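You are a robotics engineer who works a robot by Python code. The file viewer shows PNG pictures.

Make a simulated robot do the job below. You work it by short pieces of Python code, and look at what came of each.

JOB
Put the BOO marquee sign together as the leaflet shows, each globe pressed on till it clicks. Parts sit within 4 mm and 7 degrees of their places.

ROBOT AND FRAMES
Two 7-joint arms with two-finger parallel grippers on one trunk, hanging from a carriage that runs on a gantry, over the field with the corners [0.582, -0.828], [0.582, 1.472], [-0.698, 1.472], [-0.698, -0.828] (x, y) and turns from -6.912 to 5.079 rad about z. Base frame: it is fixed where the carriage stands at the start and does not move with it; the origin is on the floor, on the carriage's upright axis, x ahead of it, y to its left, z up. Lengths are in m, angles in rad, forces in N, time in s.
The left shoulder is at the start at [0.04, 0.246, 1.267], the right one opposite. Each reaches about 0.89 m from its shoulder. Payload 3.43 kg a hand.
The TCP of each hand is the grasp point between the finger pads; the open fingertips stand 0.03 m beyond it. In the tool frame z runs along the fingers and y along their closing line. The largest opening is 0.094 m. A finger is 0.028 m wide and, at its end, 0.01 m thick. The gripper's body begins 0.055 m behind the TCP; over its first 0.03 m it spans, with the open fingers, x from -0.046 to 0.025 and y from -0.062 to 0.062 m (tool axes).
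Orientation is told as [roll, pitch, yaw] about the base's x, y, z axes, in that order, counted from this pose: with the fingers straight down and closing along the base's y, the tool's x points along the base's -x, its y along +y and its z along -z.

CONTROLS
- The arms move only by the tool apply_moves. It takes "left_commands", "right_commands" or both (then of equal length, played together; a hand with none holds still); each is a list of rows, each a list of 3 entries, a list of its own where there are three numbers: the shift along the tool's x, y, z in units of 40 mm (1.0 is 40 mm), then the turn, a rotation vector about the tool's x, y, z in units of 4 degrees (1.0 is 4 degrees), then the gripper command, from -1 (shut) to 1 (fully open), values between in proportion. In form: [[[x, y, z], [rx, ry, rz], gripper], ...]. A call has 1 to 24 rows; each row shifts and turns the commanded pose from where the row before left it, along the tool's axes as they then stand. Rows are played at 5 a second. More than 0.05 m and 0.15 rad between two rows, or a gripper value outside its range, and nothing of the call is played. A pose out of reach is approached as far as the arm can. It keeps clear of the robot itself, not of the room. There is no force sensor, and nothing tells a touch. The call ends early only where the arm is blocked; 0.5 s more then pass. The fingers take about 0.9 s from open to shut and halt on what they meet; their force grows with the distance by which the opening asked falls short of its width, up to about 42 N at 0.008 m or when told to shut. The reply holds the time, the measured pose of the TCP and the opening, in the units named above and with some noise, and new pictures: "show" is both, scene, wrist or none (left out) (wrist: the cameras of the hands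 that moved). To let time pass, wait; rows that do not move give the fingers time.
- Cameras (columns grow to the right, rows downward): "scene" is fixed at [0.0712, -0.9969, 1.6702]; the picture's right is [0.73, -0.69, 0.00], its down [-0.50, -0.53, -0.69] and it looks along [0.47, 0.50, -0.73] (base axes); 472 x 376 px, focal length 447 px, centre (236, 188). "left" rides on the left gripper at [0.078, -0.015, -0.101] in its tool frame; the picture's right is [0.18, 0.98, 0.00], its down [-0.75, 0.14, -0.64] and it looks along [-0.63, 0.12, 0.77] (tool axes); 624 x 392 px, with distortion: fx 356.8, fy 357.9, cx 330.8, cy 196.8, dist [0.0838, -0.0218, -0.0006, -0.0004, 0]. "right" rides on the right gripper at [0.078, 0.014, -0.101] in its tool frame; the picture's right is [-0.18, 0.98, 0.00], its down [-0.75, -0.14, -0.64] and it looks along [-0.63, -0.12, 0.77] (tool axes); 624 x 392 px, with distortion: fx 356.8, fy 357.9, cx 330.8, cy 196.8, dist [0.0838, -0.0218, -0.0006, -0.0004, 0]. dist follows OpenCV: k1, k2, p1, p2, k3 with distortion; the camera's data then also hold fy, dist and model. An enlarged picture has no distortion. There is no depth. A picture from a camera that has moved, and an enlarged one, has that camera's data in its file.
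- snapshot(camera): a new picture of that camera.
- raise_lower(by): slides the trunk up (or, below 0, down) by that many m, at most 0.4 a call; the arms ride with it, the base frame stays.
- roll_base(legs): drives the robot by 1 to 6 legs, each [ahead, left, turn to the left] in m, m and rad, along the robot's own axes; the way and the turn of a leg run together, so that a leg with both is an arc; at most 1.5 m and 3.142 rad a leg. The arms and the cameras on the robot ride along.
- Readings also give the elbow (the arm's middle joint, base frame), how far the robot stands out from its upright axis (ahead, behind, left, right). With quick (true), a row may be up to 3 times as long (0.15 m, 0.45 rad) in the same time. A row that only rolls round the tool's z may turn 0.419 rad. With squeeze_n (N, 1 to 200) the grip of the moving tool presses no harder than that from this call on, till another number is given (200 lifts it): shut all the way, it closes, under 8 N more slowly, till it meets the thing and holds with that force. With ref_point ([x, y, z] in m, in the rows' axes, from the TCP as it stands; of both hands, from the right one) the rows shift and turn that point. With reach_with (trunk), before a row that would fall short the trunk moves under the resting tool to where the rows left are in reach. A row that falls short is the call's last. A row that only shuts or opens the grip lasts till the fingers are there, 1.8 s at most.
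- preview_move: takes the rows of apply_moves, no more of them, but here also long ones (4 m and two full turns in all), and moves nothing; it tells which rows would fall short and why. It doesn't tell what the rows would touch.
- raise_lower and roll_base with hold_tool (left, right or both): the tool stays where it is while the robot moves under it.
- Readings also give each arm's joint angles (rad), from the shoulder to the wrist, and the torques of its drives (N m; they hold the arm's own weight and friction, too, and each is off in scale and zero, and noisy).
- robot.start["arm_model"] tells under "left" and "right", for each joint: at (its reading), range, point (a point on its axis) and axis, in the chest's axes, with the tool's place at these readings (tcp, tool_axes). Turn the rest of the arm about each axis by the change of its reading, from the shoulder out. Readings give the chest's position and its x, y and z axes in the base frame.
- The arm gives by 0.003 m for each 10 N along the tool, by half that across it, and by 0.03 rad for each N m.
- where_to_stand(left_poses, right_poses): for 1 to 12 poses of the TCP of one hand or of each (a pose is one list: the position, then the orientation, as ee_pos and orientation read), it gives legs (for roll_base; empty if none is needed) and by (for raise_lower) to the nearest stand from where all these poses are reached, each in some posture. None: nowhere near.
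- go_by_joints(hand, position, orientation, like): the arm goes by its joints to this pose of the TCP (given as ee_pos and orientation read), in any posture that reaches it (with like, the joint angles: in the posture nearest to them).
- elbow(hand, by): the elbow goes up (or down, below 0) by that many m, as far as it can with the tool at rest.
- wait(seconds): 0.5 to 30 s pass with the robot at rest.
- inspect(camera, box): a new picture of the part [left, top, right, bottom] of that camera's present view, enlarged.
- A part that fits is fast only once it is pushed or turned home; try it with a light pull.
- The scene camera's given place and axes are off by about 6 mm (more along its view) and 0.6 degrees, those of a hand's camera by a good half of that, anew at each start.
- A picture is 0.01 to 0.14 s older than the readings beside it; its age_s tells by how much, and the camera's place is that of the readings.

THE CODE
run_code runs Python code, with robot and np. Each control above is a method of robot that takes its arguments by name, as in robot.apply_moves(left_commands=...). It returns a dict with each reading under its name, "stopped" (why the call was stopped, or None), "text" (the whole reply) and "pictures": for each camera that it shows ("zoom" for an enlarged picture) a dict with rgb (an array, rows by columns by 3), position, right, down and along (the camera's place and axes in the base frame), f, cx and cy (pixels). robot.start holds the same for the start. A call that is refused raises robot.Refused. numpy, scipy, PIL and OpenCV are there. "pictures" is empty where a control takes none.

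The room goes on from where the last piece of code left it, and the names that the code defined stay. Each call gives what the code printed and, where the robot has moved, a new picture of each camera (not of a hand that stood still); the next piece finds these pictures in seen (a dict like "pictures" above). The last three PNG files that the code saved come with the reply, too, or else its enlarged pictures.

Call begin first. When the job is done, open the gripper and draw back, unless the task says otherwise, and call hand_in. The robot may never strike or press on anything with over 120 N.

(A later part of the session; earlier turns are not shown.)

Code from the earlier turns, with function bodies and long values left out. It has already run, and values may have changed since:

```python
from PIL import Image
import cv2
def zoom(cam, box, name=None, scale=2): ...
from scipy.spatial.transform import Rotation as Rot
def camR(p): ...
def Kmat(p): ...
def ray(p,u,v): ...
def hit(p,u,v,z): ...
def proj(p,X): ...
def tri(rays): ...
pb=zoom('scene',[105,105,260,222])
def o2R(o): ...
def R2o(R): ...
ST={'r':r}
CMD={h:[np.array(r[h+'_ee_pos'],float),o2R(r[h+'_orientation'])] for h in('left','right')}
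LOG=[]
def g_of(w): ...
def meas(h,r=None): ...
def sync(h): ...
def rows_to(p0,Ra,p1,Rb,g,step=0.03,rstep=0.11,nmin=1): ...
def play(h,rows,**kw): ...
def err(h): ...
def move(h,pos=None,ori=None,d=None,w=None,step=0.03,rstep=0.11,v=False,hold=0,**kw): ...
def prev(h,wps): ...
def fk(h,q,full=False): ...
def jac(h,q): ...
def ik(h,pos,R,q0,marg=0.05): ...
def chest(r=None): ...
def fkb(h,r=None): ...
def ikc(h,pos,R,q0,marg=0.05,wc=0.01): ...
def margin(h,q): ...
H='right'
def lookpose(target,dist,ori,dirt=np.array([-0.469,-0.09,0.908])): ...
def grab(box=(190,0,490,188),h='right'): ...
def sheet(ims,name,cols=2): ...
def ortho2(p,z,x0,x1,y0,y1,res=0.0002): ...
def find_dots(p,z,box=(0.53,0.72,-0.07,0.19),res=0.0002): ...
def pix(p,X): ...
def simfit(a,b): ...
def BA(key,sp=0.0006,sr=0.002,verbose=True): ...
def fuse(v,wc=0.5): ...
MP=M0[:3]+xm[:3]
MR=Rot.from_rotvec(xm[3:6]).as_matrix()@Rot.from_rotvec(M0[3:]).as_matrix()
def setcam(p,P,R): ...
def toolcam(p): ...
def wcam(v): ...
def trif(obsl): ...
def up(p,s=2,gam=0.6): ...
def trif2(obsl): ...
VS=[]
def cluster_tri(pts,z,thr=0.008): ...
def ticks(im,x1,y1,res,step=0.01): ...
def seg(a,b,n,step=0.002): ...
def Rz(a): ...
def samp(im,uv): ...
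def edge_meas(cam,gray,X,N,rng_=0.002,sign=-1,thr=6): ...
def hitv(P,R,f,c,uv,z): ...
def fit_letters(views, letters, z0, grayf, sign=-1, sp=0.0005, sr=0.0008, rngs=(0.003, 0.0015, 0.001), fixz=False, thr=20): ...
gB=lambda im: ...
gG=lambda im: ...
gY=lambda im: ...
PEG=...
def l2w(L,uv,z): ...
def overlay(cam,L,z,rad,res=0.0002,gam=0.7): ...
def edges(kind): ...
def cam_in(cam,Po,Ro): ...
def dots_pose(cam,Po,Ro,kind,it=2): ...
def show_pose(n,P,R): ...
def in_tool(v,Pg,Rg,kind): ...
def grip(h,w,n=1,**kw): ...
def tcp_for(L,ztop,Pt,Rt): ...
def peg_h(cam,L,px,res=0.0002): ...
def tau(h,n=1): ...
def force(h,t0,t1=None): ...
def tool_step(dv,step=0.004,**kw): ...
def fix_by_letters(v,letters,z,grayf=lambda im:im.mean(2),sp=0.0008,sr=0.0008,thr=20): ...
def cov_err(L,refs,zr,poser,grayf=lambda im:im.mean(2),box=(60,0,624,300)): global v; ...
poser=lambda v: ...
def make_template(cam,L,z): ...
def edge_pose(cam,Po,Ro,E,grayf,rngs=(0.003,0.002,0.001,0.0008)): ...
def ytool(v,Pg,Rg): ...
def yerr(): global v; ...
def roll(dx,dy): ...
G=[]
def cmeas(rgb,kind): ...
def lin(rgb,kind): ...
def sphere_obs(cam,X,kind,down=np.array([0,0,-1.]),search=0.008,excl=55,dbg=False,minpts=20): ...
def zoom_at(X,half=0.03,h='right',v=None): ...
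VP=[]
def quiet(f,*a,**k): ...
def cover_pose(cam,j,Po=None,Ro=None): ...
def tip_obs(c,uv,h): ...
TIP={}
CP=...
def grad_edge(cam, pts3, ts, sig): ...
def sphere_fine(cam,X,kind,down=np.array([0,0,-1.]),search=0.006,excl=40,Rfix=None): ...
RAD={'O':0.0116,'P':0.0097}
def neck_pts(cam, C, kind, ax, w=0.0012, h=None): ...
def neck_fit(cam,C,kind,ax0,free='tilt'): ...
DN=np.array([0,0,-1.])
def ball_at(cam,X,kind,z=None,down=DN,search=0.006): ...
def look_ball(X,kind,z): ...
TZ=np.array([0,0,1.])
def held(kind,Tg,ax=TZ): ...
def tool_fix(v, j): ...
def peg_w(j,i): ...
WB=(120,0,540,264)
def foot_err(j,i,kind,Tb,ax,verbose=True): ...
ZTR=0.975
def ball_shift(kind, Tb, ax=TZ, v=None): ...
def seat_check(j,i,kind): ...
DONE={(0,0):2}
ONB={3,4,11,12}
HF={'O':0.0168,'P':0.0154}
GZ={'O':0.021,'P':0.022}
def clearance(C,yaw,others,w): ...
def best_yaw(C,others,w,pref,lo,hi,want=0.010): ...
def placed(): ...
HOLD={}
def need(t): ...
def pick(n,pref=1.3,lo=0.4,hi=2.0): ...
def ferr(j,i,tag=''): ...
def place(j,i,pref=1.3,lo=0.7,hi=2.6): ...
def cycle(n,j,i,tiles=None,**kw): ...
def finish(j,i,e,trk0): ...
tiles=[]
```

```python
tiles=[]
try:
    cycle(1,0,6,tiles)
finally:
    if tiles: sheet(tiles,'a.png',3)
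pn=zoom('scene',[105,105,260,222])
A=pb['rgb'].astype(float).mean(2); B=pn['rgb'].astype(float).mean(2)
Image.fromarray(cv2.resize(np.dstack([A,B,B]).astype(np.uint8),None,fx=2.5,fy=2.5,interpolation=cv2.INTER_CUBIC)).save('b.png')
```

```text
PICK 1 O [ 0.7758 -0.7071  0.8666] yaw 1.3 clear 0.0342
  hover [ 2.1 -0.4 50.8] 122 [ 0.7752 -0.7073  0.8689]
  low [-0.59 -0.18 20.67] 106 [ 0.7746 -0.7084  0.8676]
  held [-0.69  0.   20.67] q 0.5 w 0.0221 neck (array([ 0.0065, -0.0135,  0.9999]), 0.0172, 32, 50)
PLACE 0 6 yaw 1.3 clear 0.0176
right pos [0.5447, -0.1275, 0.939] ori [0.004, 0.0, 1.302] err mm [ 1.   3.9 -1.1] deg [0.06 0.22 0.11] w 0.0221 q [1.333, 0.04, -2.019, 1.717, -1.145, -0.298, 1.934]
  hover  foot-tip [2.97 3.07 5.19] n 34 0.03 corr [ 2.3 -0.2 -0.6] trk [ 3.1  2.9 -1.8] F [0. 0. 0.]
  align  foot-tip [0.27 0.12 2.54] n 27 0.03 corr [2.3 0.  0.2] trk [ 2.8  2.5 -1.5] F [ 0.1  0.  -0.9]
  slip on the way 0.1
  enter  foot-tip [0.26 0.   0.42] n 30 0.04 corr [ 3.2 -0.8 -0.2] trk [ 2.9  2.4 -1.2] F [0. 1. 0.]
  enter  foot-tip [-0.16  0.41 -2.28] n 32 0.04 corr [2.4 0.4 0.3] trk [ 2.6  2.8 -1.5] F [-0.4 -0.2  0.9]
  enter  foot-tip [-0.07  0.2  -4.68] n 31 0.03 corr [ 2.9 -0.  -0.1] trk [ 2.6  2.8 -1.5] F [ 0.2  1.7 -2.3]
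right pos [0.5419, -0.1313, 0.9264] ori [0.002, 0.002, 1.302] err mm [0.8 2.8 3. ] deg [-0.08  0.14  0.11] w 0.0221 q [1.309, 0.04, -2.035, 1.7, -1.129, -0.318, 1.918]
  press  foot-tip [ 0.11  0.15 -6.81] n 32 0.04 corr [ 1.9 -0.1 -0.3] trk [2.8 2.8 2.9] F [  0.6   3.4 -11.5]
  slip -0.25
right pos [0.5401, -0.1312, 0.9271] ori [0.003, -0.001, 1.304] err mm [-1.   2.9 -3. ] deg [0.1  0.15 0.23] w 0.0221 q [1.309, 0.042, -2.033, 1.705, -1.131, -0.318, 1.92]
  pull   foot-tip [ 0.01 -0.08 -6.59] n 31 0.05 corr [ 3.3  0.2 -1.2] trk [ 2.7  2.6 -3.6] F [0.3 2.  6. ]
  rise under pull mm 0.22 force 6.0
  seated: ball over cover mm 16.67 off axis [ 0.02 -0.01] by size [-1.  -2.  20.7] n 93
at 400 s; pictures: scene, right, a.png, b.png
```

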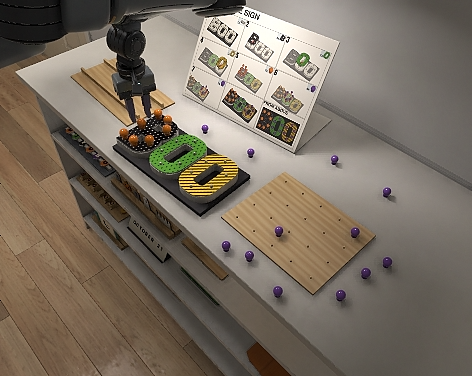

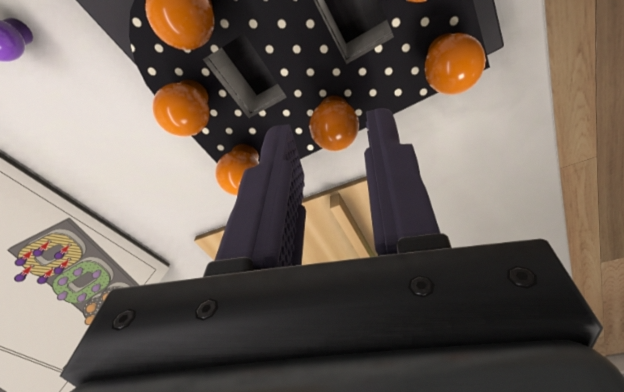

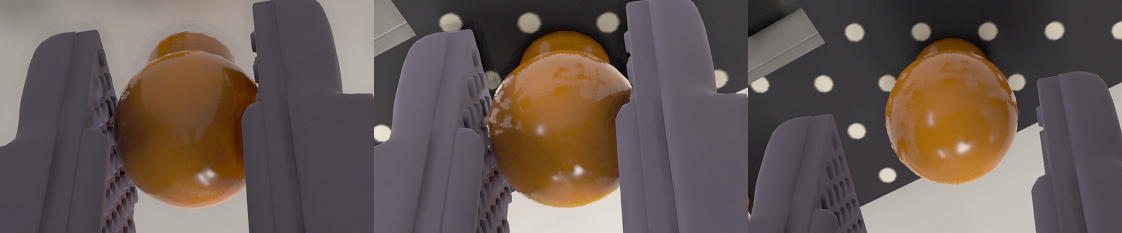

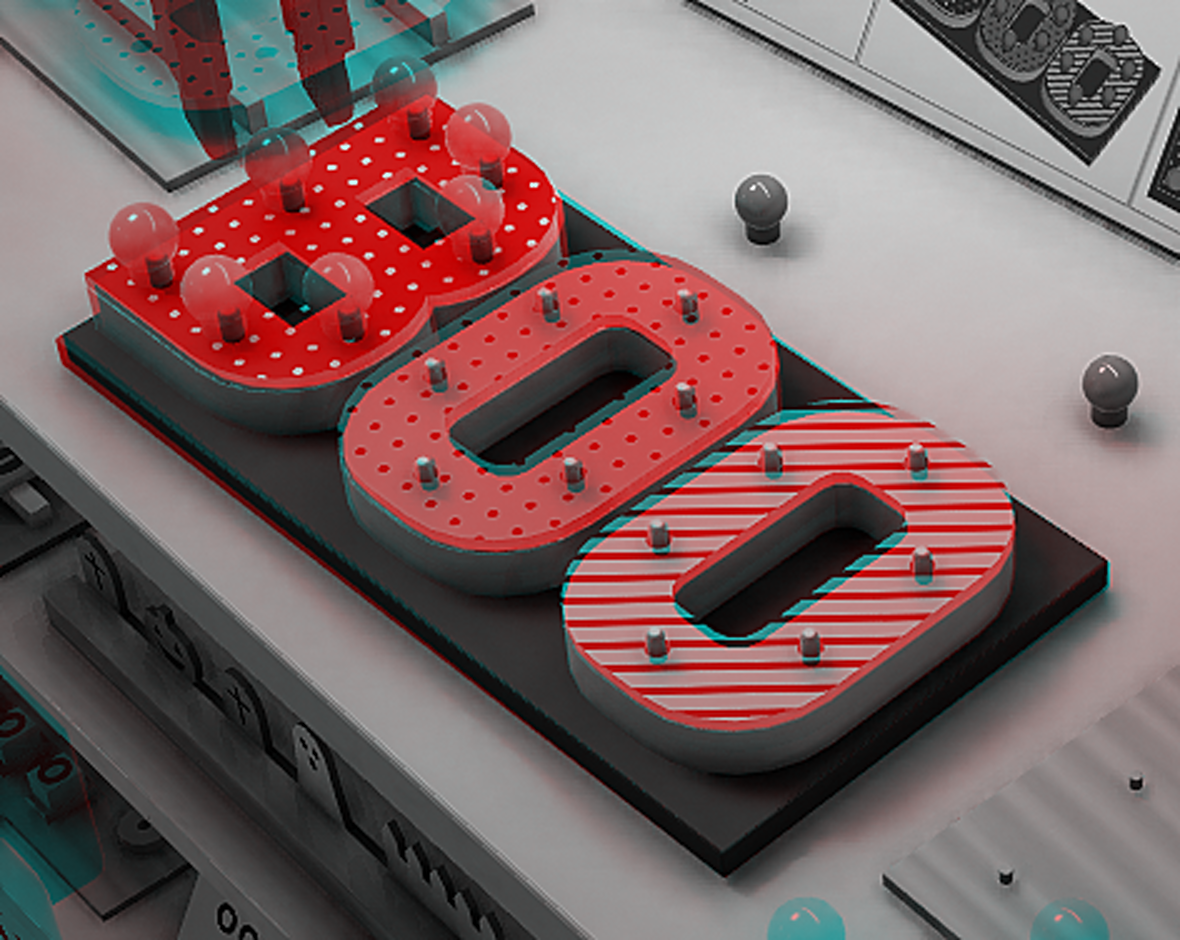

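```python
def survey(js):
    global VP
    VP=[]
    for j in js:
        os_=[((0,-0.15,2.9),0.23),((0.1,0,1.57),0.23),((0,0.2,0.6),0.23)]
        if j==2: os_=os_[::-1]
        for o_,d_ in os_:
            lp=lookpose((*CP[j][0][:2],0.89),d_,o_); need(prev(H,[(lp,o_)])); move(H,lp,o_,hold=2); g_=fuse(grab(box=(150,0,530,240)),0.0); g_['j']=j; VP.append(g_)
            g_['cp']=cover_pose(wcam(g_),j,*CP[j]); show_pose(str(j),*g_['cp'])
        vs=[v for v in VP if v['j']==j]
        CP[j]=(np.r_[np.mean([v['cp'][0][:2] for v in vs],0),0.8886],Rz(np.mean([Rot.from_matrix(v['cp'][1]).as_euler('xyz')[2] for v in vs])))
        T=[]
        for uv in PEG['O']:
            rs=[tip_obs(cam_in(wcam(v),*v['cp']),uv,0.0068)[0] for v in vs]; X,e=tri([o for o in rs if o]); T.append(X); print(j,((X-[*uv,0])*1000).round(2),(np.array(e)*1000).round(2))
        A=PEG['O']; B=np.array(T)[:,:2]; a_=A-A.mean(0); b_=B-B.mean(0); th=np.sum(a_[:,0]*b_[:,1]-a_[:,1]*b_[:,0])/np.sum(a_**2)
        TIP[j]=np.c_[a_@Rz(th)[:2,:2].T+B.mean(0),np.full(len(A),0.007)]
move(H,[*CMD[H][0][:2],0.99],step=0.02,w=0.06)
survey([1,2])
CP[0]=(CP[0][0]+[-0.0022,0,0],CP[0][1]@Rz(np.radians(0.5)))
sheet(VP,'a.png',3)
```

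```text
1 [ 550.63 -276.88  888.78] [0.   0.02 3.33]
right pos [0.5559, -0.2997, 0.9909] ori [0.101, -0.006, 1.569] err mm [-0.4  4.9 -1.8] deg [ 0.34  0.06 -0.06] w 0.0603 q [1.504, 0.574, -2.051, 2.065, -1.141, -0.183, 1.443]
1 [ 549.85 -275.85  888.87] [0.03 0.   3.39]
1 [ 550.72 -277.09  888.72] [0.   0.04 3.35]
1 [-0.6  -0.39  7.29] [0.18 0.6  0.47]
1 [-0.84 -0.3   6.96] [0.04 0.06 0.06]
1 [-0.71 -0.04  6.64] [0.48 0.27 0.34]
1 [-0.84 -0.34  6.97] [0.01 0.04 0.05]
1 [-0.94 -0.38  7.03] [0.03 0.08 0.07]
1 [-0.98 -0.36  6.93] [0.01 0.03 0.02]
right pos [0.5499, -0.3831, 0.9939] ori [-0.001, 0.198, 0.604] err mm [ 1.5  5.1 -2. ] deg [ 0.02 -0.13  0.24] w 0.0603 q [1.513, 0.721, -2.077, 2.073, -1.258, -0.162, 2.295]
2 [ 557.87 -389.26  888.07] [-0.14  0.25  3.32]
right pos [0.5601, -0.4134, 0.9906] ori [0.102, 0.001, 1.573] err mm [-1.   3.5 -2.1] deg [-0.06  0.11  0.17] w 0.0603 q [1.566, 0.888, -2.155, 2.089, -1.093, -0.192, 1.134]
2 [ 556.33 -388.87  888.62] [0.15 0.09 3.56]
2 [ 556.6  -389.15  888.96] [ 0.09 -0.19  3.43]
2 [-0.04  0.17  6.83] [0.07 0.13 0.08]
2 [-0.24  0.44  6.75] [0.05 0.05 0.03]
2 [-0.07  0.7   6.73] [0.43 0.32 0.42]
2 [-0.31  0.54  6.86] [0.17 0.17 0.16]
2 [-0.24  0.52  6.74] [0.09 0.08 0.06]
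2 [-0.07  0.34  6.87] [0.07 0.12 0.16]
at 417 s; pictures: scene, right, a.png
```

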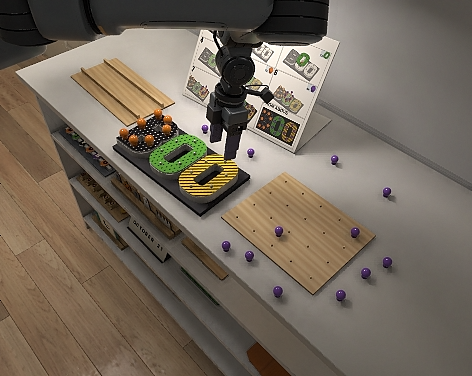

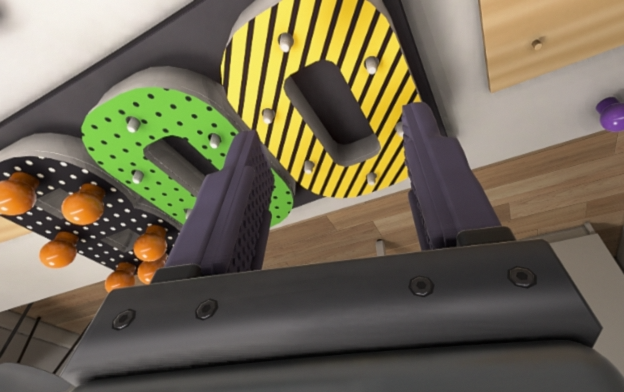

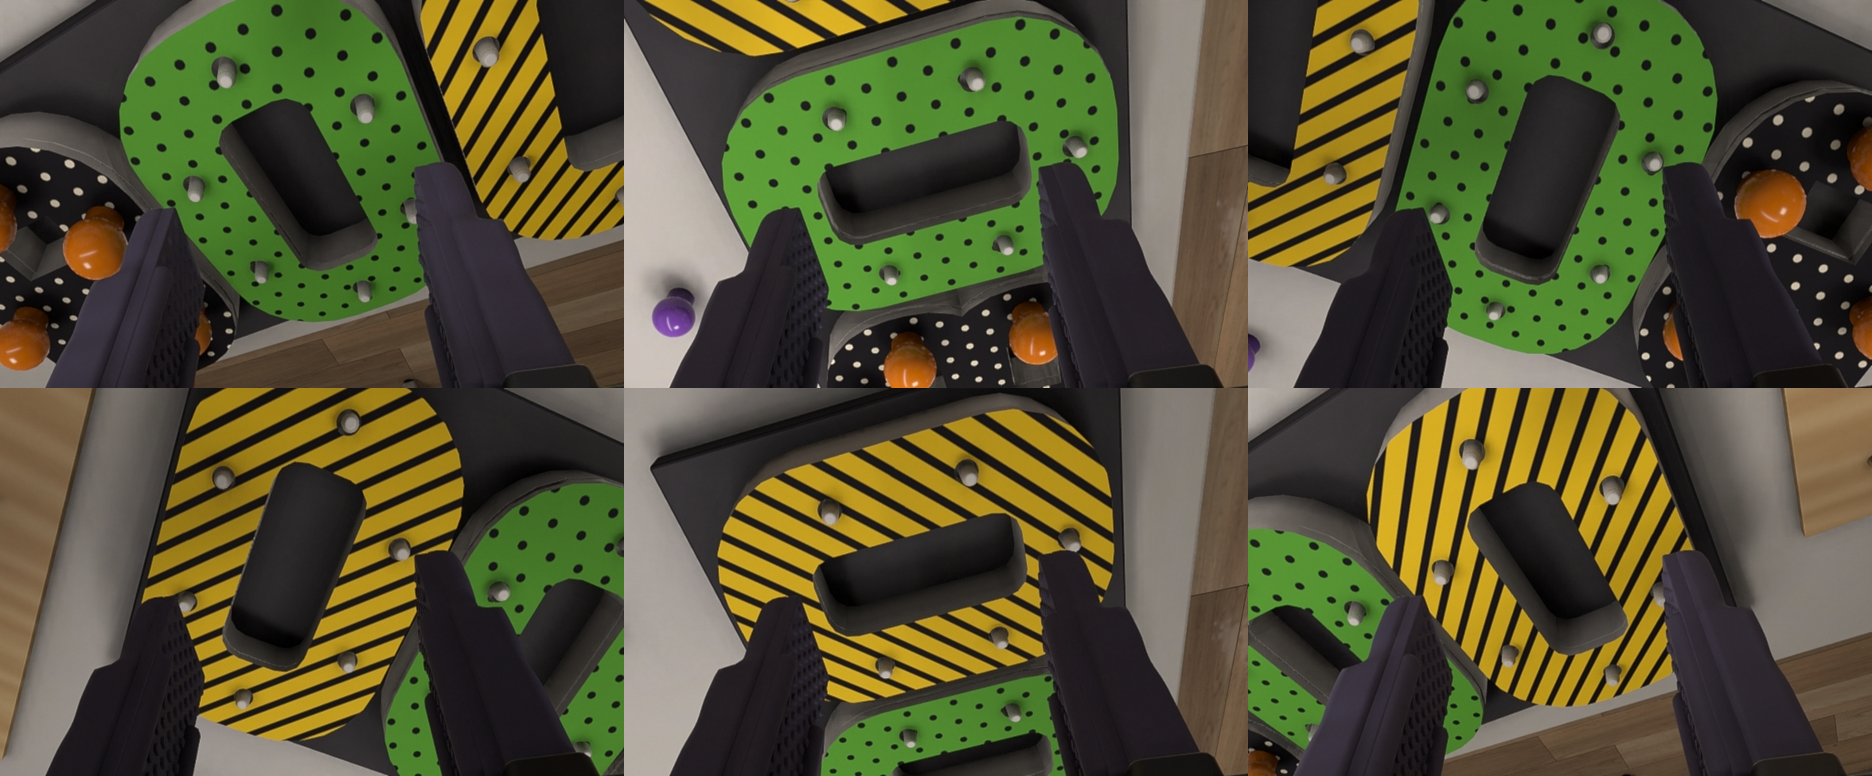

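```python
def blend(h,al):
    p,R=meas(h); CMD[h][0]=CMD[h][0]+al*(p-CMD[h][0]); CMD[h][1]=Rot.from_rotvec(al*Rot.from_matrix(R@CMD[h][1].T).as_rotvec()).as_matrix()@CMD[h][1]
L6=LOG[-6:]; dp=np.mean([np.array(l[3]['right_ee_pos'])-l[1] for l in L6],0); dR=Rot.from_matrix([l[2].T@o2R(l[3]['right_orientation']) for l in L6]).mean(); print(dp*1000,np.degrees(dR.as_rotvec()))
CMD[H][0]=CMD[H][0]+dp; CMD[H][1]=CMD[H][1]@dR.as_matrix()
_move=move
def move(h,*a,**k):
    r=_move(h,*a,**k)
    if k.get('step',0.03)>=0.012: blend(h,0.15)
    return r
def finish(j,i,e,trk0):
    kind,Tb=HOLD['kind'],HOLD['Tb']; wrel=2*RAD[kind]+0.008
    move(H,d=[0,0,-(e[2]+0.007)-0.0042],step=0.002,hold=1); e,trk,F=ferr(j,i,'press')
    if trk[2]-trk0<0.0038:
        move(H,d=[0,0,-(0.0045-(trk[2]-trk0))],step=0.002,hold=1); e,trk,F=ferr(j,i,'press')
    s,q,vb=ball_shift(kind,Tb); print('  slip',round(s,2)); HOLD['vp']=vb
    assert e[2]<-0.0055 and abs(s)<1.2
    e0=e
    move(H,d=[0,0,trk[2]-trk0+0.0016],step=0.002,hold=1); e,trk,F=ferr(j,i,'pull')
    print('  rise under pull mm',((e[2]-e0[2])*1000).round(2),'force',F[2].round(1))
    assert e[2]-e0[2]<0.0006, 'not fast'
    move(H,d=[0,0,trk[2]-trk0],step=0.002,hold=1)
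    r=grip(H,wrel); r=robot.wait(seconds=0.5); ST['r']=r
    DONE[(j,i)]=HOLD['n']
    move(H,d=[0,0,0.027],step=0.007,hold=1)
    HOLD['vz'],X=seat_check(j,i,kind)
tiles=[]
try:
    cycle(13,1,5,tiles)
finally:
    if tiles: sheet(tiles,'a.png',3)
```

```text
[-0.236   3.6503 -1.8939] [ 0.0582 -0.1029 -0.1081]
PICK 13 P [ 0.4557 -0.5634  0.8654] yaw 1.3 clear 0.0224
  hover [-1.9 -1.1 53.4] 90 [ 0.4565 -0.5633  0.8668]
  low [ 1.31  1.11 21.44] 85 [ 0.4551 -0.5625  0.8647]
  low [ 0.56 -0.29 21.61] 91 [ 0.4552 -0.5636  0.8653]
  held [ 1.21  0.   21.61] q 0.5 w 0.018 neck (array([-0.0252,  0.0033,  0.9997]), 0.0155, 47, 53)
PLACE 1 5 yaw 1.3 clear 0.0143
  hover  foot-tip [-1.09 -0.92  6.07] n 26 0.02 corr [-0.6 -0.  -0. ] trk [-1.  -0.9 -0.7] F [0. 0. 0.]
  align  foot-tip [-0.74  0.65  2.89] n 25 0.03 corr [-0.5 -0.4 -0.3] trk [-1.5 -0.1  0. ] F [ 0.6  0.6 -1.3]
  align  foot-tip [-0.   -0.08  1.74] n 25 0.02 corr [-0.7 -0.   0.2] trk [-1.3 -0.3 -0.4] F [ 0.5  0.2 -0.9]
  slip on the way -0.25
  enter  foot-tip [ 0.05 -0.15  0.03] n 25 0.02 corr [-0.9 -0.1 -0.3] trk [-1.3 -0.4  0.3] F [ 0.2  1.3 -0.6]
  enter  foot-tip [ 0.16 -0.51 -3.02] n 25 0.02 corr [-0.6  0.6 -0. ] trk [-1.1 -0.8 -0.4] F [ 0.7  1.4 -0.9]
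right pos [0.5728, -0.2419, 0.9266] ori [-0.001, -0.002, 1.297] err mm [-1.2 -2.4  4.8] deg [ 0.08 -0.03 -0.12] w 0.018 q [1.264, 0.396, -1.958, 1.826, -1.141, -0.398, 1.67]
  press  foot-tip [ 0.03 -0.3  -5.82] n 25 0.02 corr [-0.3  1.4  0.5] trk [-1.2 -0.6  5. ] F [  3.3   1.8 -12.9]
  slip -0.0
  pull   foot-tip [-0.43 -0.51 -5.58] n 26 0.02 corr [-0.6  1.  -0.2] trk [-1.8 -0.8 -1.8] F [1.  1.6 4.7]
  rise under pull mm 0.23 force 4.7
  seated: ball over cover mm 15.25 off axis [ 0.04 -0.02] by size [-0.6 -1.4 18.1] n 37
at 441 s; pictures: scene, right, a.png
```

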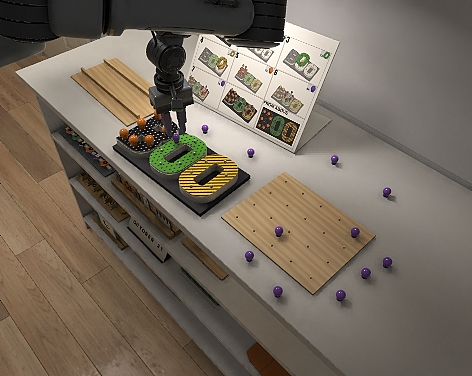

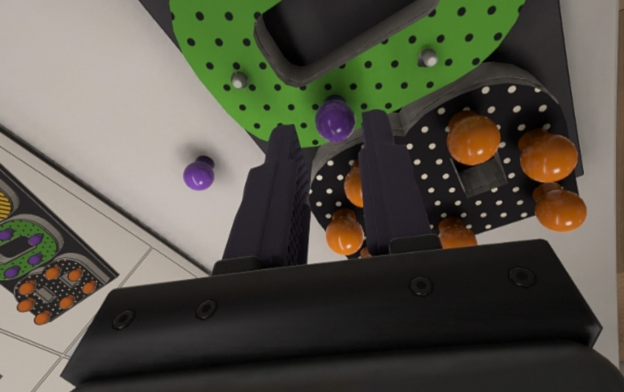

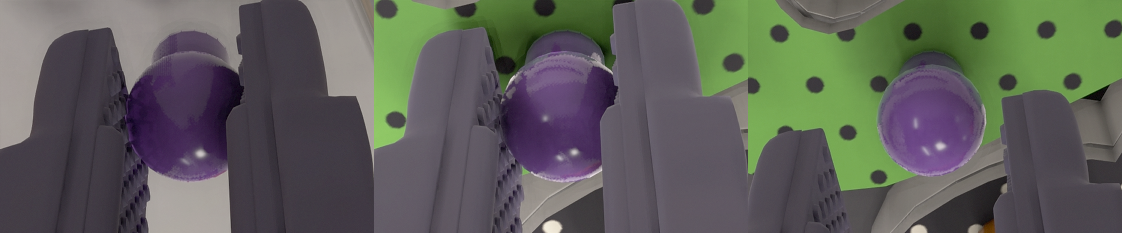

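```python
for g in G:
    if g['kind']=='P' and not g.get('done'): g['X'][2]-=0.0004
tiles=[]
try:
    cycle(14,1,4,tiles); cycle(15,1,3,tiles)
finally:
    if tiles: sheet(tiles,'a.png',3)
```

```text
PICK 14 P [ 0.4751 -0.6168  0.865 ] yaw 1.3 clear 0.0505
  hover [-0.9  1.4 52.5] 88 [ 0.4748 -0.6163  0.8653]
  low [ 0.45 -0.2  22.84] 81 [ 0.4749 -0.6164  0.8637]
  held [ 0.2   0.   22.84] q 0.47 w 0.0186 neck (array([0.0078, 0.0008, 1.    ]), 0.0155, 49, 54)
PLACE 1 4 yaw 1.3 clear 0.0118
  hover  foot-tip [-0.63 -0.49  6.56] n 27 0.02 corr [-0.8  0.4 -0. ] trk [-0.7 -0.4 -0.3] F [0. 0. 0.]
  align  foot-tip [0.56 0.1  2.96] n 23 0.03 corr [-1.   0.1  0.5] trk [ 0.  -0.2  0.4] F [-1.2 -0.4  0.4]
  slip on the way -0.25
  enter  foot-tip [ 0.24  0.11 -0.14] n 28 0.03 corr [-0.6 -0.2  0.3] trk [-0.  -0.2 -0.3] F [ 0.6  2.  -3.3]
  enter  foot-tip [ 0.06  0.2  -2.34] n 28 0.03 corr [-0.2  0.1 -0.1] trk [-0.1 -0.  -0.1] F [ 0.4  1.9 -3.2]
  enter  foot-tip [ 0.02  0.25 -4.61] n 27 0.02 corr [-0.2  0.5  0.4] trk [-0.1  0.1  0.1] F [ 0.1  0.9 -0.6]
right pos [0.5243, -0.2434, 0.9273] ori [0.001, -0.002, 1.304] err mm [ 1.5 -0.3  4.7] deg [0.1  0.01 0.17] w 0.0185 q [1.271, 0.389, -2.04, 1.958, -1.115, -0.473, 1.791]
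  press  foot-tip [ 0.1   0.21 -6.77] n 27 0.04 corr [-0.9  0.1  0.3] trk [-0.1  0.   4.5] F [  1.1   0.6 -11.7]
  slip -0.2
  pull   foot-tip [-0.22 -0.21 -6.51] n 27 0.04 corr [-0.9  0.2 -0.2] trk [-0.4 -0.3 -0.9] F [ 0.5  1.8 -0.4]
  rise under pull mm 0.27 force -0.4
  seated: ball over cover mm 15.63 off axis [-0.01  0.  ] by size [-0.3 -0.7 17. ] n 40
PICK 15 P [ 0.4562 -0.7189  0.865 ] yaw 1.3 clear 0.0838
  hover [-2.1  1.1 53.5] 82 [ 0.4558 -0.7173  0.8657]
  low [ 0.24  0.32 22.2 ] 76 [ 0.4563 -0.716   0.8626]
  held [ 0.34  0.   22.2 ] q 0.44 w 0.0183 neck (array([ 0.0051, -0.0102,  0.9999]), 0.0155, 52, 54)
PLACE 1 3 yaw 1.3 clear 0.0196
  hover  foot-tip [ 0.71 -0.2   6.66] n 34 0.02 corr [-0.5 -0.3 -0.5] trk [ 0.5 -0.1 -0.4] F [0. 0. 0.]
  align  foot-tip [-0.32  0.11  2.57] n 33 0.02 corr [-0.2  0.1  0.2] trk [ 0.1  0.  -0.1] F [-0.2  1.8 -2.6]
  slip on the way -0.4
  enter  foot-tip [-0.34  0.3   0.15] n 31 0.03 corr [-0.3  0.   0. ] trk [-0.1  0.3 -0.1] F [ 0.1 -0.1 -1.8]
  enter  foot-tip [-0.36  0.33 -2.15] n 32 0.02 corr [-0.6  0.6  0.1] trk [-0.3  0.5  0. ] F [-0.2 -0.5  0. ]
  enter  foot-tip [ 0.27  0.33 -4.58] n 32 0.03 corr [-0.5 -0.1 -0.5] trk [ 0.1  0.7 -0. ] F [ 0.  -0.5 -0.3]
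  press  foot-tip [ 0.03  0.34 -7.11] n 29 0.02 corr [-0.7  0.4  0.2] trk [-0.1  0.6  4.1] F [  1.4  -0.1 -10.5]
  slip -0.35
  pull   foot-tip [-0.03 -0.03 -6.8 ] n 29 0.02 corr [-0.7  0.4 -0.4] trk [-0.2  0.3 -1.4] F [-0.1 -0.7  2. ]
  rise under pull mm 0.3 force 2.0
  seated: ball over cover mm 15.49 off axis [-0.05  0.03] by size [-0.6 -1.1 17.8] n 64
at 487 s; pictures: scene, right, a.png
```

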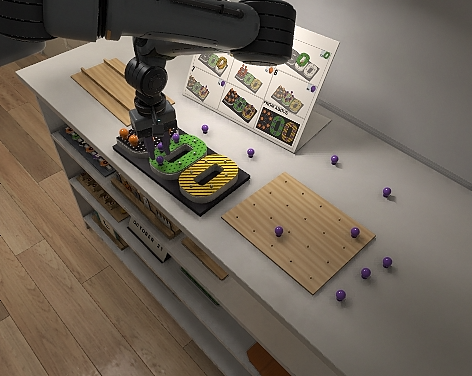

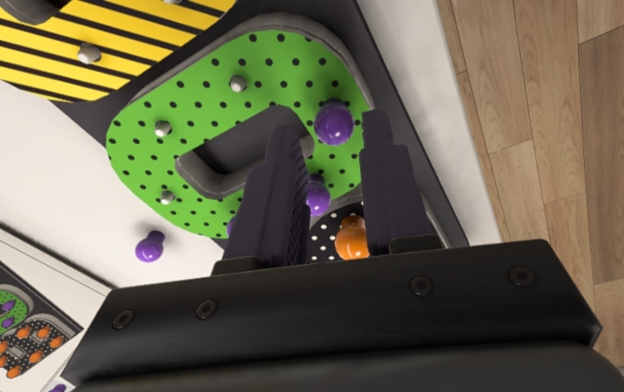

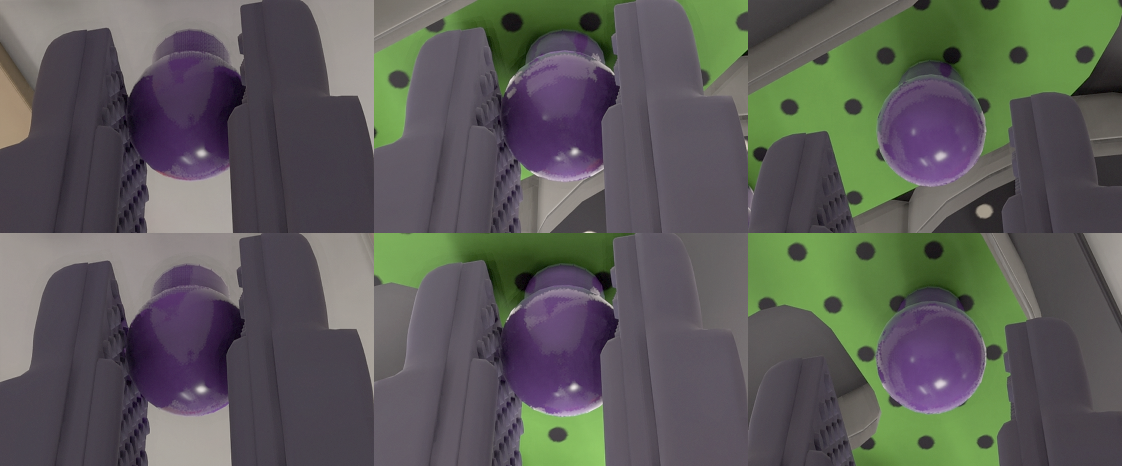

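```python
def ball_on_axis(j,i,kind,P,R):
    # height of the ball's centre over the cover, found along the peg's axis
    v=grab(box=(270,95,394,196)); c=setcam(v['p'],P+R@MP,R@MR); o=c['position']; im=cv2.GaussianBlur(np.sqrt(c['rgb'].astype(float)),(0,0),1.2); gy=np.gradient(im,axis=0); gx=np.gradient(im,axis=1)
    hs=np.arange(0.012,0.027,0.0001); an=np.radians(np.r_[np.arange(-70,71,4.),np.arange(120,241,4.)]); S=[]
    for h in hs:
        C=peg_w(j,i)+[0,0,h-0.007]; d=(C-o)/np.linalg.norm(C-o); e1=DN-d*(DN@d); e1/=np.linalg.norm(e1); e2=np.cross(d,e1); U=np.cos(an)[:,None]*e1+np.sin(an)[:,None]*e2
        Q=C+U*RAD[kind]*1.003; uv=proj(c,Q); n=proj(c,Q+U*1e-4)-uv; n/=np.linalg.norm(n,axis=1)[:,None]
        g=np.stack([samp(gx[...,k],uv)*n[:,0]+samp(gy[...,k],uv)*n[:,1] for k in range(3)],1); S.append(np.minimum(np.linalg.norm(g,axis=1),0.6).mean())
    return hs[np.argmax(S)],max(S),v
def slip_test(j,i,kind):
    v=fuse(grab(box=WB),0.1); P0,R_=tool_fix(v,j)[:2]; h0,q0,_=ball_on_axis(j,i,kind,P0,R_)
    move(H,d=[0,0,0.0055],step=0.0014,hold=1,squeeze_n=2)
    v=fuse(grab(box=WB),0.1); P1,R_=tool_fix(v,j)[:2]; h1,q1,vb=ball_on_axis(j,i,kind,P1,R_); HOLD['vs']=vb
    print('  SLIP TEST hand rose %.1f mm; ball over cover %.1f -> %.1f mm (q %.2f %.2f) width %.4f'%((P1[2]-P0[2])*1000,h0*1000,h1*1000,q0,q1,ST['r']['right_gripper_width']))
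    return P1[2]-P0[2]>0.003 and h1-h0<0.0013
def finish(j,i,e,trk0):
    kind,Tb=HOLD['kind'],HOLD['Tb']; wrel=2*RAD[kind]+0.008
    move(H,d=[0,0,-(e[2]+0.007)-0.0042],step=0.002,hold=1); e,trk,F=ferr(j,i,'press')
    if trk[2]-trk0<0.0038:
        move(H,d=[0,0,-(0.0045-(trk[2]-trk0))],step=0.002,hold=1); e,trk,F=ferr(j,i,'press')
    s,q,vb=ball_shift(kind,Tb); print('  slip',round(s,2)); HOLD['vp']=vb
    assert e[2]<-0.005 and abs(s)<1.2
    move(H,d=[0,0,trk[2]-trk0],step=0.002,hold=1)
    grip(H,0,n=2,squeeze_n=2)
    assert slip_test(j,i,kind),'not fast'
    r=grip(H,wrel,squeeze_n=20); r=robot.wait(seconds=0.5); ST['r']=r
    DONE[(j,i)]=HOLD['n']
    move(H,d=[0,0,0.022],step=0.007,hold=1)
    HOLD['vz'],X=seat_check(j,i,kind)
def cycle(n,j,i,tiles=None,**kw):
    pick(n); place(j,i,**kw)
    if tiles is not None: tiles+= [up(HOLD[k],0.6,0.65) for k in('vb','vp','vs','vz')]
tiles=[]
try:
    cycle(12,1,2,tiles)
finally:
    if tiles: sheet(tiles,'a.png',4)
```

```text
PICK 12 P [ 0.5659 -0.6168  0.871 ] yaw 1.3 clear 0.1289
  hover [-0.1  0.  53.3] 80 [ 0.5658 -0.6169  0.871 ]
  low [ 0.31  1.15 21.11] 67 [ 0.5655 -0.618   0.8718]
  low [-0.41 -0.34 21.53] 64 [ 0.5656 -0.6172  0.872 ]
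  held [-0.66  0.   21.53] q 0.47 w 0.0184 neck (array([ 0.026 , -0.0019,  0.9997]), 0.0155, 41, 54)
PLACE 1 2 yaw 1.3 clear 0.0103
  hover  foot-tip [-0.59 -0.19  5.63] n 23 0.02 corr [-0.3  0.6 -0.4] trk [-0.6 -0.  -1.3] F [0. 0. 0.]
  align  foot-tip [0.16 0.34 2.61] n 24 0.02 corr [-0.7  0.2 -0.5] trk [-0.3  0.4 -0.8] F [ 0.   1.3 -2. ]
  slip on the way 0.25
  enter  foot-tip [ 1.01 -0.51  0.62] n 19 0.02 corr [-0.2  0.2 -0.2] trk [ 0.6 -0.3 -0.4] F [-0.1  0.4  0.1]
  enter  foot-tip [-0.26 -0.07 -2.36] n 20 0.03 corr [-0.5 -0.6 -0.1] trk [-0.2 -0.1 -1. ] F [-0.1 -0.7  0.2]
  enter  foot-tip [ 0.27  0.32 -3.99] n 21 0.03 corr [-0.6  0.7  0. ] trk [ 0.3  0.2 -0.2] F [-0.3 -0.4  0.2]
  press  foot-tip [ 0.28  0.1  -7.3 ] n 19 0.02 corr [-0.  -0.2 -0.3] trk [ 0.3 -0.   3.6] F [ 1.7 -0.3 -9.8]
  slip -0.3
  SLIP TEST hand rose 4.0 mm; ball over cover 14.9 -> 14.8 mm (q 0.46 0.47) width 0.0194
  seated: ball over cover mm 15.66 off axis [ 0.02 -0.01] by size [-0.4 -0.9 17.4] n 48
at 512 s; pictures: scene, right, a.png
```

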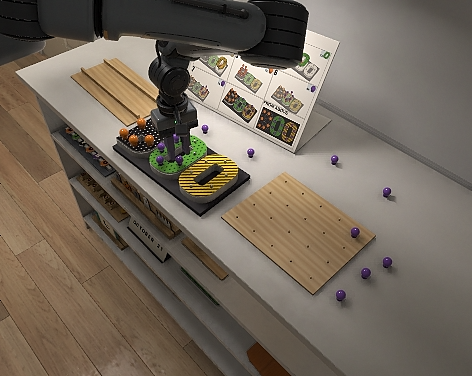

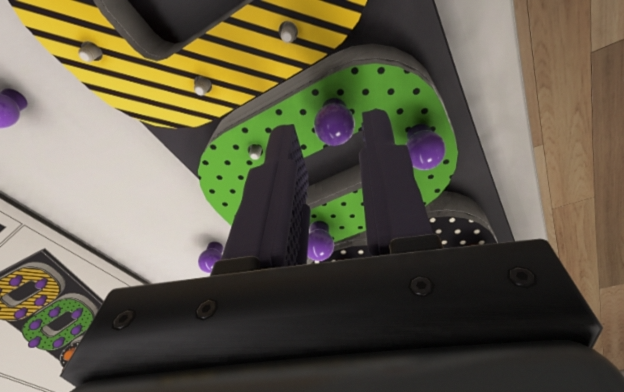

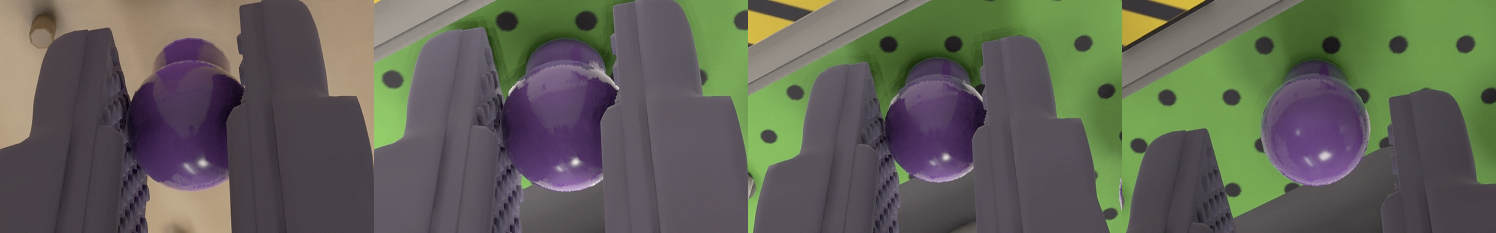

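```python
for n in(7,8):
    for c in [wcam(v) for v in VS]:
        Xz,o=ball_at(c,G[n]['X'],'P',search=0.008) if (camR(c).T@(G[n]['X']-c['position']))[2]>0.1 else (None,None)
        if o and o['n']>60: print(n,Xz,o['n']); G[n]['X']=Xz; break
tiles=[]
try:
    cycle(7,1,0,tiles); cycle(8,1,1,tiles)
finally:
    if tiles: sheet(tiles,'a.png',4)
```

```text
7 [ 0.6838 -0.2249  0.865 ] 74
PICK 7 P [ 0.6838 -0.2249  0.865 ] yaw 1.3 clear 0.1295
  hover [-0.7  0.9 52.6] 88 [ 0.6831 -0.2253  0.8663]
  low [ 0.46  0.35 21.34] 66 [ 0.6827 -0.2259  0.8656]
  held [ 1.26  0.   21.34] q 0.47 w 0.0179 neck (array([-0.0297, -0.012 ,  0.9995]), 0.0155, 39, 53)
PLACE 1 0 yaw 1.3 clear 0.0103
  hover  foot-tip [-0.53  0.28  6.62] n 17 0.02 corr [-0.2  0.6  0.3] trk [-0.5  0.4 -0.3] F [0. 0. 0.]
  align  foot-tip [0.06 0.96 1.56] n 17 0.03 corr [-0.3  0.2  0.1] trk [-0.3  1.3 -1. ] F [-0.8  0.5  1.7]
  align  foot-tip [ 0.09 -0.68  2.57] n 16 0.03 corr [-0.6 -0.  -0.2] trk [-0.3  0.5 -0.6] F [-0.5  0.2  2.2]
  align  foot-tip [ 0.14 -0.47  2.53] n 20 0.02 corr [-0.6  0.  -0.2] trk [-0.2  0.1 -0.3] F [-0.6  0.7  1.7]
  slip on the way -0.2
  enter  foot-tip [-0.05  0.22 -0.34] n 17 0.02 corr [-0.5  1.   0.3] trk [-0.3  0.6 -0.7] F [-0.  -0.8 -1. ]
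  enter  foot-tip [ 0.    0.04 -2.59] n 19 0.02 corr [-0.7  0.7  0.1] trk [-0.3  0.6 -0.6] F [-0.6 -0.3  0.5]
  enter  foot-tip [ 0.17 -0.09 -4.7 ] n 18 0.02 corr [-0.6  0.2  0.1] trk [-0.1  0.4 -0.3] F [-0.3 -0.1 -0.3]
right pos [0.6075, -0.2738, 0.926] ori [0.002, 0.003, 1.304] err mm [-0.3 -0.7  4.6] deg [-0.09  0.13  0.2 ] w 0.0179 q [1.288, 0.466, -1.958, 1.761, -1.108, -0.342, 1.534]
  press  foot-tip [-0.05  0.14 -6.42] n 18 0.04 corr [-0.   1.   0.5] trk [-0.3  0.6  4.5] F [  2.3   0.4 -12.5]
  slip -0.75
  SLIP TEST hand rose 3.6 mm; ball over cover 15.1 -> 15.1 mm (q 0.52 0.52) width 0.0192
  seated: ball over cover mm 15.92 off axis [-0.03  0.02] by size [-0.3 -0.5 17. ] n 58
PICK 8 P [ 0.7055 -0.3856  0.865 ] yaw 1.3 clear 0.1784
  hover [-2.7 -0.9 51.8] 88 [ 0.7074 -0.3837  0.8657]
  low [-0.74 -0.3  22.88] 65 [ 0.7066 -0.3841  0.8658]
  held [-0.29  0.   22.88] q 0.44 w 0.018 neck (array([-0.0238, -0.0109,  0.9997]), 0.0155, 37, 53)
PLACE 1 1 yaw 1.3 clear 0.0135
  hover  foot-tip [-0.67  0.74  7.01] n 29 0.03 corr [-0.6 -0.3  0.3] trk [-0.5  0.5  0.1] F [0. 0. 0.]
  align  foot-tip [-0.47  0.46  2.25] n 27 0.02 corr [-0.8  0.2  0.1] trk [-0.8  0.9  0.1] F [-0.1 -0.3  0.4]
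  align  foot-tip [ 0.26 -0.27  2.49] n 24 0.03 corr [-0.7  0.5  1.2] trk [-0.4  0.5  0.4] F [ 0.8  0.4 -2. ]
  slip on the way -0.75
  enter  foot-tip [ 0.24 -0.09  0.28] n 24 0.03 corr [-0.4 -0.1  0.2] trk [-0.3  0.6  0.6] F [-0.3  1.1 -1.5]
  enter  foot-tip [ 0.09  0.09 -1.93] n 25 0.03 corr [-0.3  0.9  0.6] trk [-0.4  0.7  0.8] F [-0.2  0.7 -1.1]
  enter  foot-tip [ 0.13  0.1  -4.74] n 25 0.03 corr [-0.9  0.3 -0.3] trk [-0.3  0.8  0.4] F [-0.9 -0.1  1. ]
  press  foot-tip [ 0.17  0.11 -7.22] n 23 0.02 corr [-0.6  0.3  0.4] trk [-0.2  0.7  4.3] F [  1.7   0.8 -11.2]
  slip -0.75
  SLIP TEST hand rose 4.5 mm; ball over cover 14.9 -> 15.2 mm (q 0.48 0.52) width 0.0193
  seated: ball over cover mm 16.17 off axis [-0.1   0.05] by size [ 0.2  0.8 14.8] n 56
at 556 s; pictures: scene, right, a.png
```

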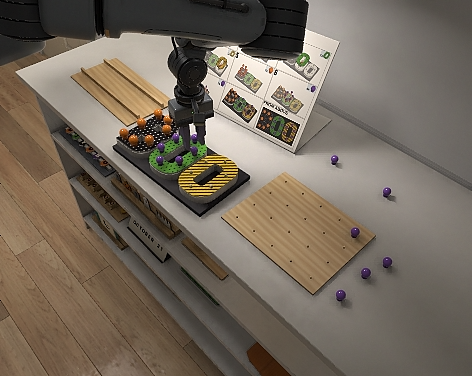

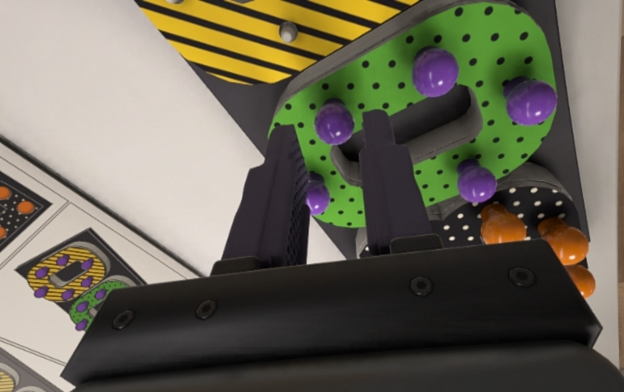

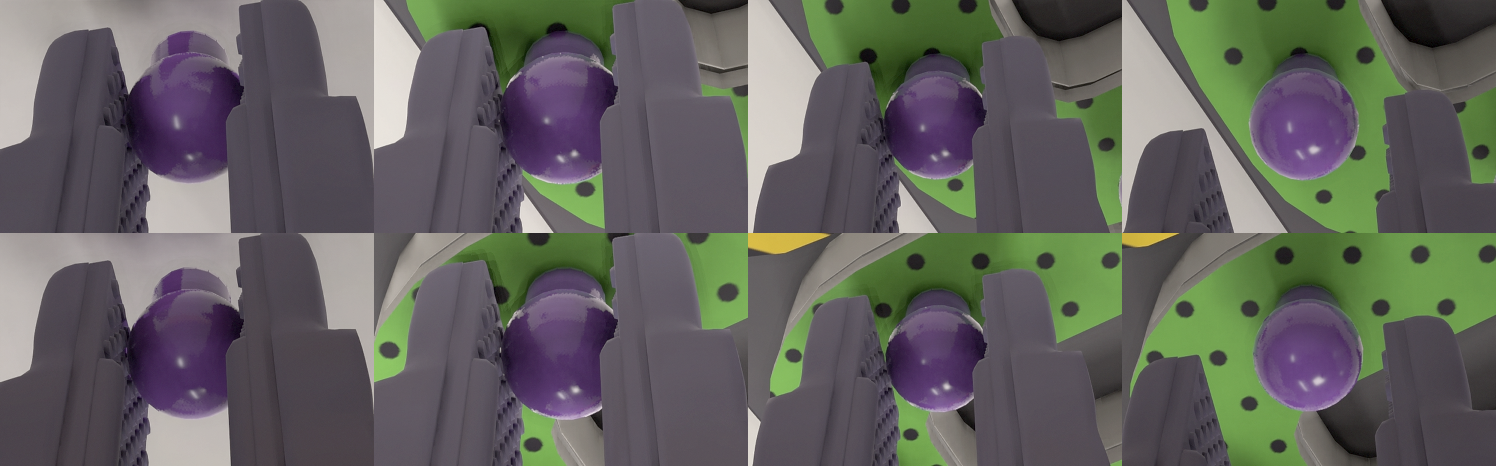

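```python
def retest(j,i):
    kind='O' if j==0 else 'P'; wrel=2*RAD[kind]+0.009; C=peg_w(j,i)+[0,0,HF[kind]-0.007]
    others=[(peg_w(a_,b_)+[0,0,0.01],RAD['O' if a_==0 else 'P']) for a_,b_ in DONE if (a_,b_)!=(j,i)]
    yaw,cl=best_yaw(C,others,wrel,1.3,0.7,2.6); print('RETEST',j,i,round(yaw,2),round(cl,4)); assert cl>0.004
    move(H,[*CMD[H][0][:2],0.965],step=0.02); move(H,[*C[:2],0.965],[0,0,yaw],w=wrel); move(H,C+[0,0,0.046],step=0.01,hold=1)
    def er():
        v=fuse(grab(box=WB),0.1); P,R=tool_fix(v,j)[:2]; e=P+R@[0,0,GZ[kind]]-C; print('  e',(e*1000).round(2)); return e
    e=er(); assert np.abs(e[:2]).max()<0.003
    move(H,d=-e,step=0.006,hold=1); e=er()
    for k in range(3):
        if np.linalg.norm(e[:2])<0.0005: break
        move(H,d=-e*0.8,step=0.006,hold=1); e=er()
    grip(H,0,squeeze_n=2); ST['r']=robot.wait(seconds=1.0); print('  width',ST['r']['right_gripper_width'])
    assert abs(ST['r']['right_gripper_width']-2*RAD[kind])<0.002
    ok=slip_test(j,i,kind); print('  fast:',ok)
    grip(H,wrel,squeeze_n=20); ST['r']=robot.wait(seconds=0.5)
    move(H,d=[0,0,0.022],step=0.007,hold=1); return ok
tiles=[]
for i in(4,3):
    retest(1,i); tiles.append(up(HOLD['vs'],0.8,0.65))
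sheet(tiles,'a.png')
```

```text
RETEST 1 4 1.3 0.0118
  e [-0.45  0.93 24.07]
  e [ 0.28 -0.19  0.5 ]
  width 0.0192
  SLIP TEST hand rose 5.8 mm; ball over cover 15.0 -> 20.5 mm (q 0.49 0.47) width 0.0193
  fast: False
RETEST 1 3 1.25 0.0101
  e [-0.08  0.04 23.71]
  e [0.14 0.66 1.01]
  e [0.02 0.64 0.73]
  e [-0.82 -0.22 -0.36]
  e [ 0.61 -0.13 -0.38]
  width 0.019
  SLIP TEST hand rose 4.3 mm; ball over cover 15.1 -> 15.1 mm (q 0.50 0.51) width 0.0191
  fast: True
at 580 s; pictures: scene, right, a.png
```

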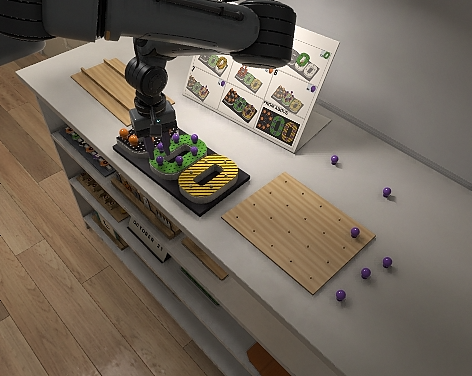

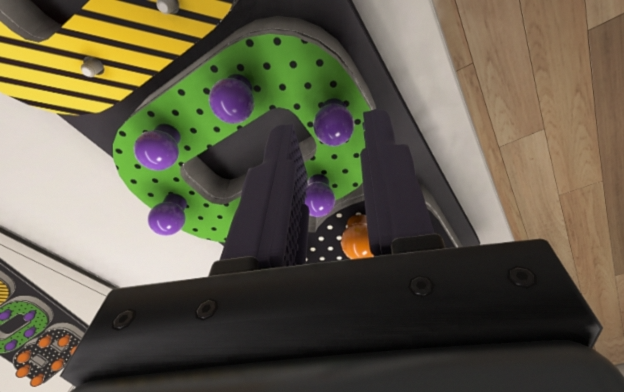

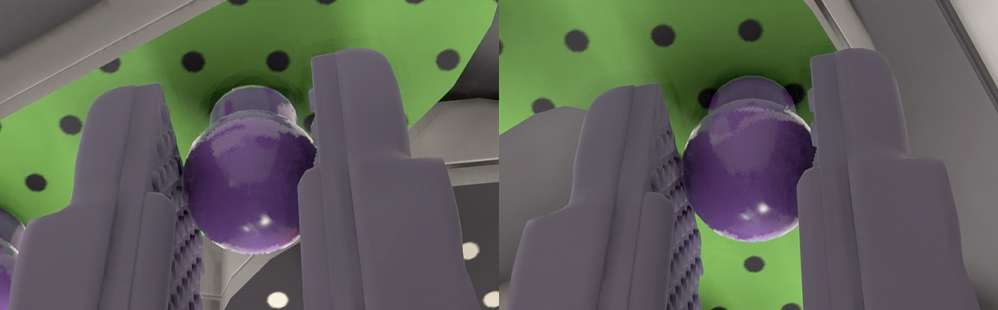

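```python
def retest(j,i,press=0):
    kind='O' if j==0 else 'P'; wrel=2*RAD[kind]+0.009; C=peg_w(j,i)+[0,0,HF[kind]-0.007]
    others=[(peg_w(a_,b_)+[0,0,0.01],RAD['O' if a_==0 else 'P']) for a_,b_ in DONE if (a_,b_)!=(j,i)]
    yaw,cl=best_yaw(C,others,wrel,1.3,0.7,2.6); print('RETEST',j,i,round(yaw,2),round(cl,4)); assert cl>0.004
    move(H,[*CMD[H][0][:2],0.965],step=0.02); move(H,[*C[:2],0.965],[0,0,yaw],w=wrel); move(H,C+[0,0,0.046],step=0.01,hold=1)
    def er():
        v=fuse(grab(box=WB),0.1); P,R=tool_fix(v,j)[:2]; e=P+R@[0,0,GZ[kind]]-C; print('  e',(e*1000).round(2)); return e,P,R
    e,P,R=er(); assert np.abs(e[:2]).max()<0.003
    h,q,_=ball_on_axis(j,i,kind,P,R); print('  ball over cover',h.round(4),q.round(2)); assert abs(h-HF[kind])<0.0015
    move(H,d=-e,step=0.006,hold=1); e,P,R=er()
    for k in range(3):
        if abs((R.T@e)[1])<0.0005 and np.linalg.norm(e)<0.0015: break
        move(H,d=-e*0.6,step=0.006,hold=1); e,P,R=er()
    def pressit():
        grip(H,0,squeeze_n=22); ST['r']=robot.wait(seconds=0.5); t0=tau(H)
        for dz in(0.003,press-0.003):
            move(H,d=[0,0,-dz],step=0.002,hold=1); e2,P,R=er(); print('  F',force(H,t0).round(1),'ball',ball_on_axis(j,i,kind,P,R)[0].round(4))
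        move(H,d=[0,0,press],step=0.002,hold=1); grip(H,0,n=2,squeeze_n=2)
    if press: pressit()
    else: grip(H,0,squeeze_n=2); ST['r']=robot.wait(seconds=1.0)
    assert abs(ST['r']['right_gripper_width']-2*RAD[kind])<0.002
    ok=slip_test(j,i,kind); print('  fast:',ok)
    if not ok:
        move(H,d=[0,0,-0.0055],step=0.0014,hold=1); press=0.0075; pressit(); ok=slip_test(j,i,kind); print('  fast after a new press:',ok)
        assert ok
    grip(H,wrel,squeeze_n=20); ST['r']=robot.wait(seconds=0.5)
    move(H,d=[0,0,0.022],step=0.007,hold=1); return ok
retest(1,4,press=0.0065)
Image.fromarray(up(HOLD['vs'],1,0.65)).save('a.png')
```

```text
RETEST 1 4 1.3 0.0118
  e [-0.55  0.67 25.14]
  ball over cover 0.0151 0.53
  e [0.55 0.54 0.13]
right pos [0.5228, -0.2429, 0.9266] ori [0.003, -0.001, 1.295] err mm [-0.3  1.3  4.7] deg [ 0.09  0.13 -0.24] w 0.0179 q [1.223, 0.408, -1.986, 1.948, -1.157, -0.494, 1.778]
  e [0.62 0.53 0.05]
  F [ 1.4  0.4 -7.6] ball 0.015
right pos [0.5227, -0.2429, 0.9265] ori [0.003, -0.003, 1.295] err mm [-0.4  1.3  8.1] deg [ 0.2   0.1  -0.24] w 0.0179 q [1.222, 0.41, -1.986, 1.948, -1.155, -0.496, 1.775]
  e [ 0.52  0.56 -0.03]
  F [  1.6   0.1 -16.2] ball 0.0149
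  SLIP TEST hand rose 5.8 mm; ball over cover 15.1 -> 19.4 mm (q 0.50 0.50) width 0.0193
  fast: False
right pos [0.5231, -0.2445, 0.9271] ori [-0.001, 0.001, 1.295] err mm [-0.  -0.3  5.2] deg [-0.09 -0.06 -0.24] w 0.0181 q [1.232, 0.405, -1.995, 1.951, -1.154, -0.494, 1.784]
  e [0.57 0.33 1.14]
  F [ 1.3  1.  -7.9] ball 0.0149
right pos [0.5235, -0.2443, 0.9267] ori [-0.001, -0.001, 1.295] err mm [ 0.4 -0.1  9.3] deg [ 0.02 -0.09 -0.24] w 0.0184 q [1.229, 0.407, -1.997, 1.948, -1.148, -0.497, 1.778]
  e [ 0.64  0.52 -0.3 ]
  F [  1.5   0.1 -15.9] ball 0.0151
  SLIP TEST hand rose 5.8 mm; ball over cover 15.5 -> 21.3 mm (q 0.41 0.44) width 0.0191
  fast after a new press: False
Traceback (most recent call last):
  File "code70", line 28, in <module>
    retest(1,4,press=0.0065)
    ~~~~~~^^^^^^^^^^^^^^^^^^
  File "code70", line 25, in retest
    assert ok
           ^^
AssertionError
at 597 s; pictures: scene, right, 979_zoom.png, 981_zoom.png, 982_zoom.png
```

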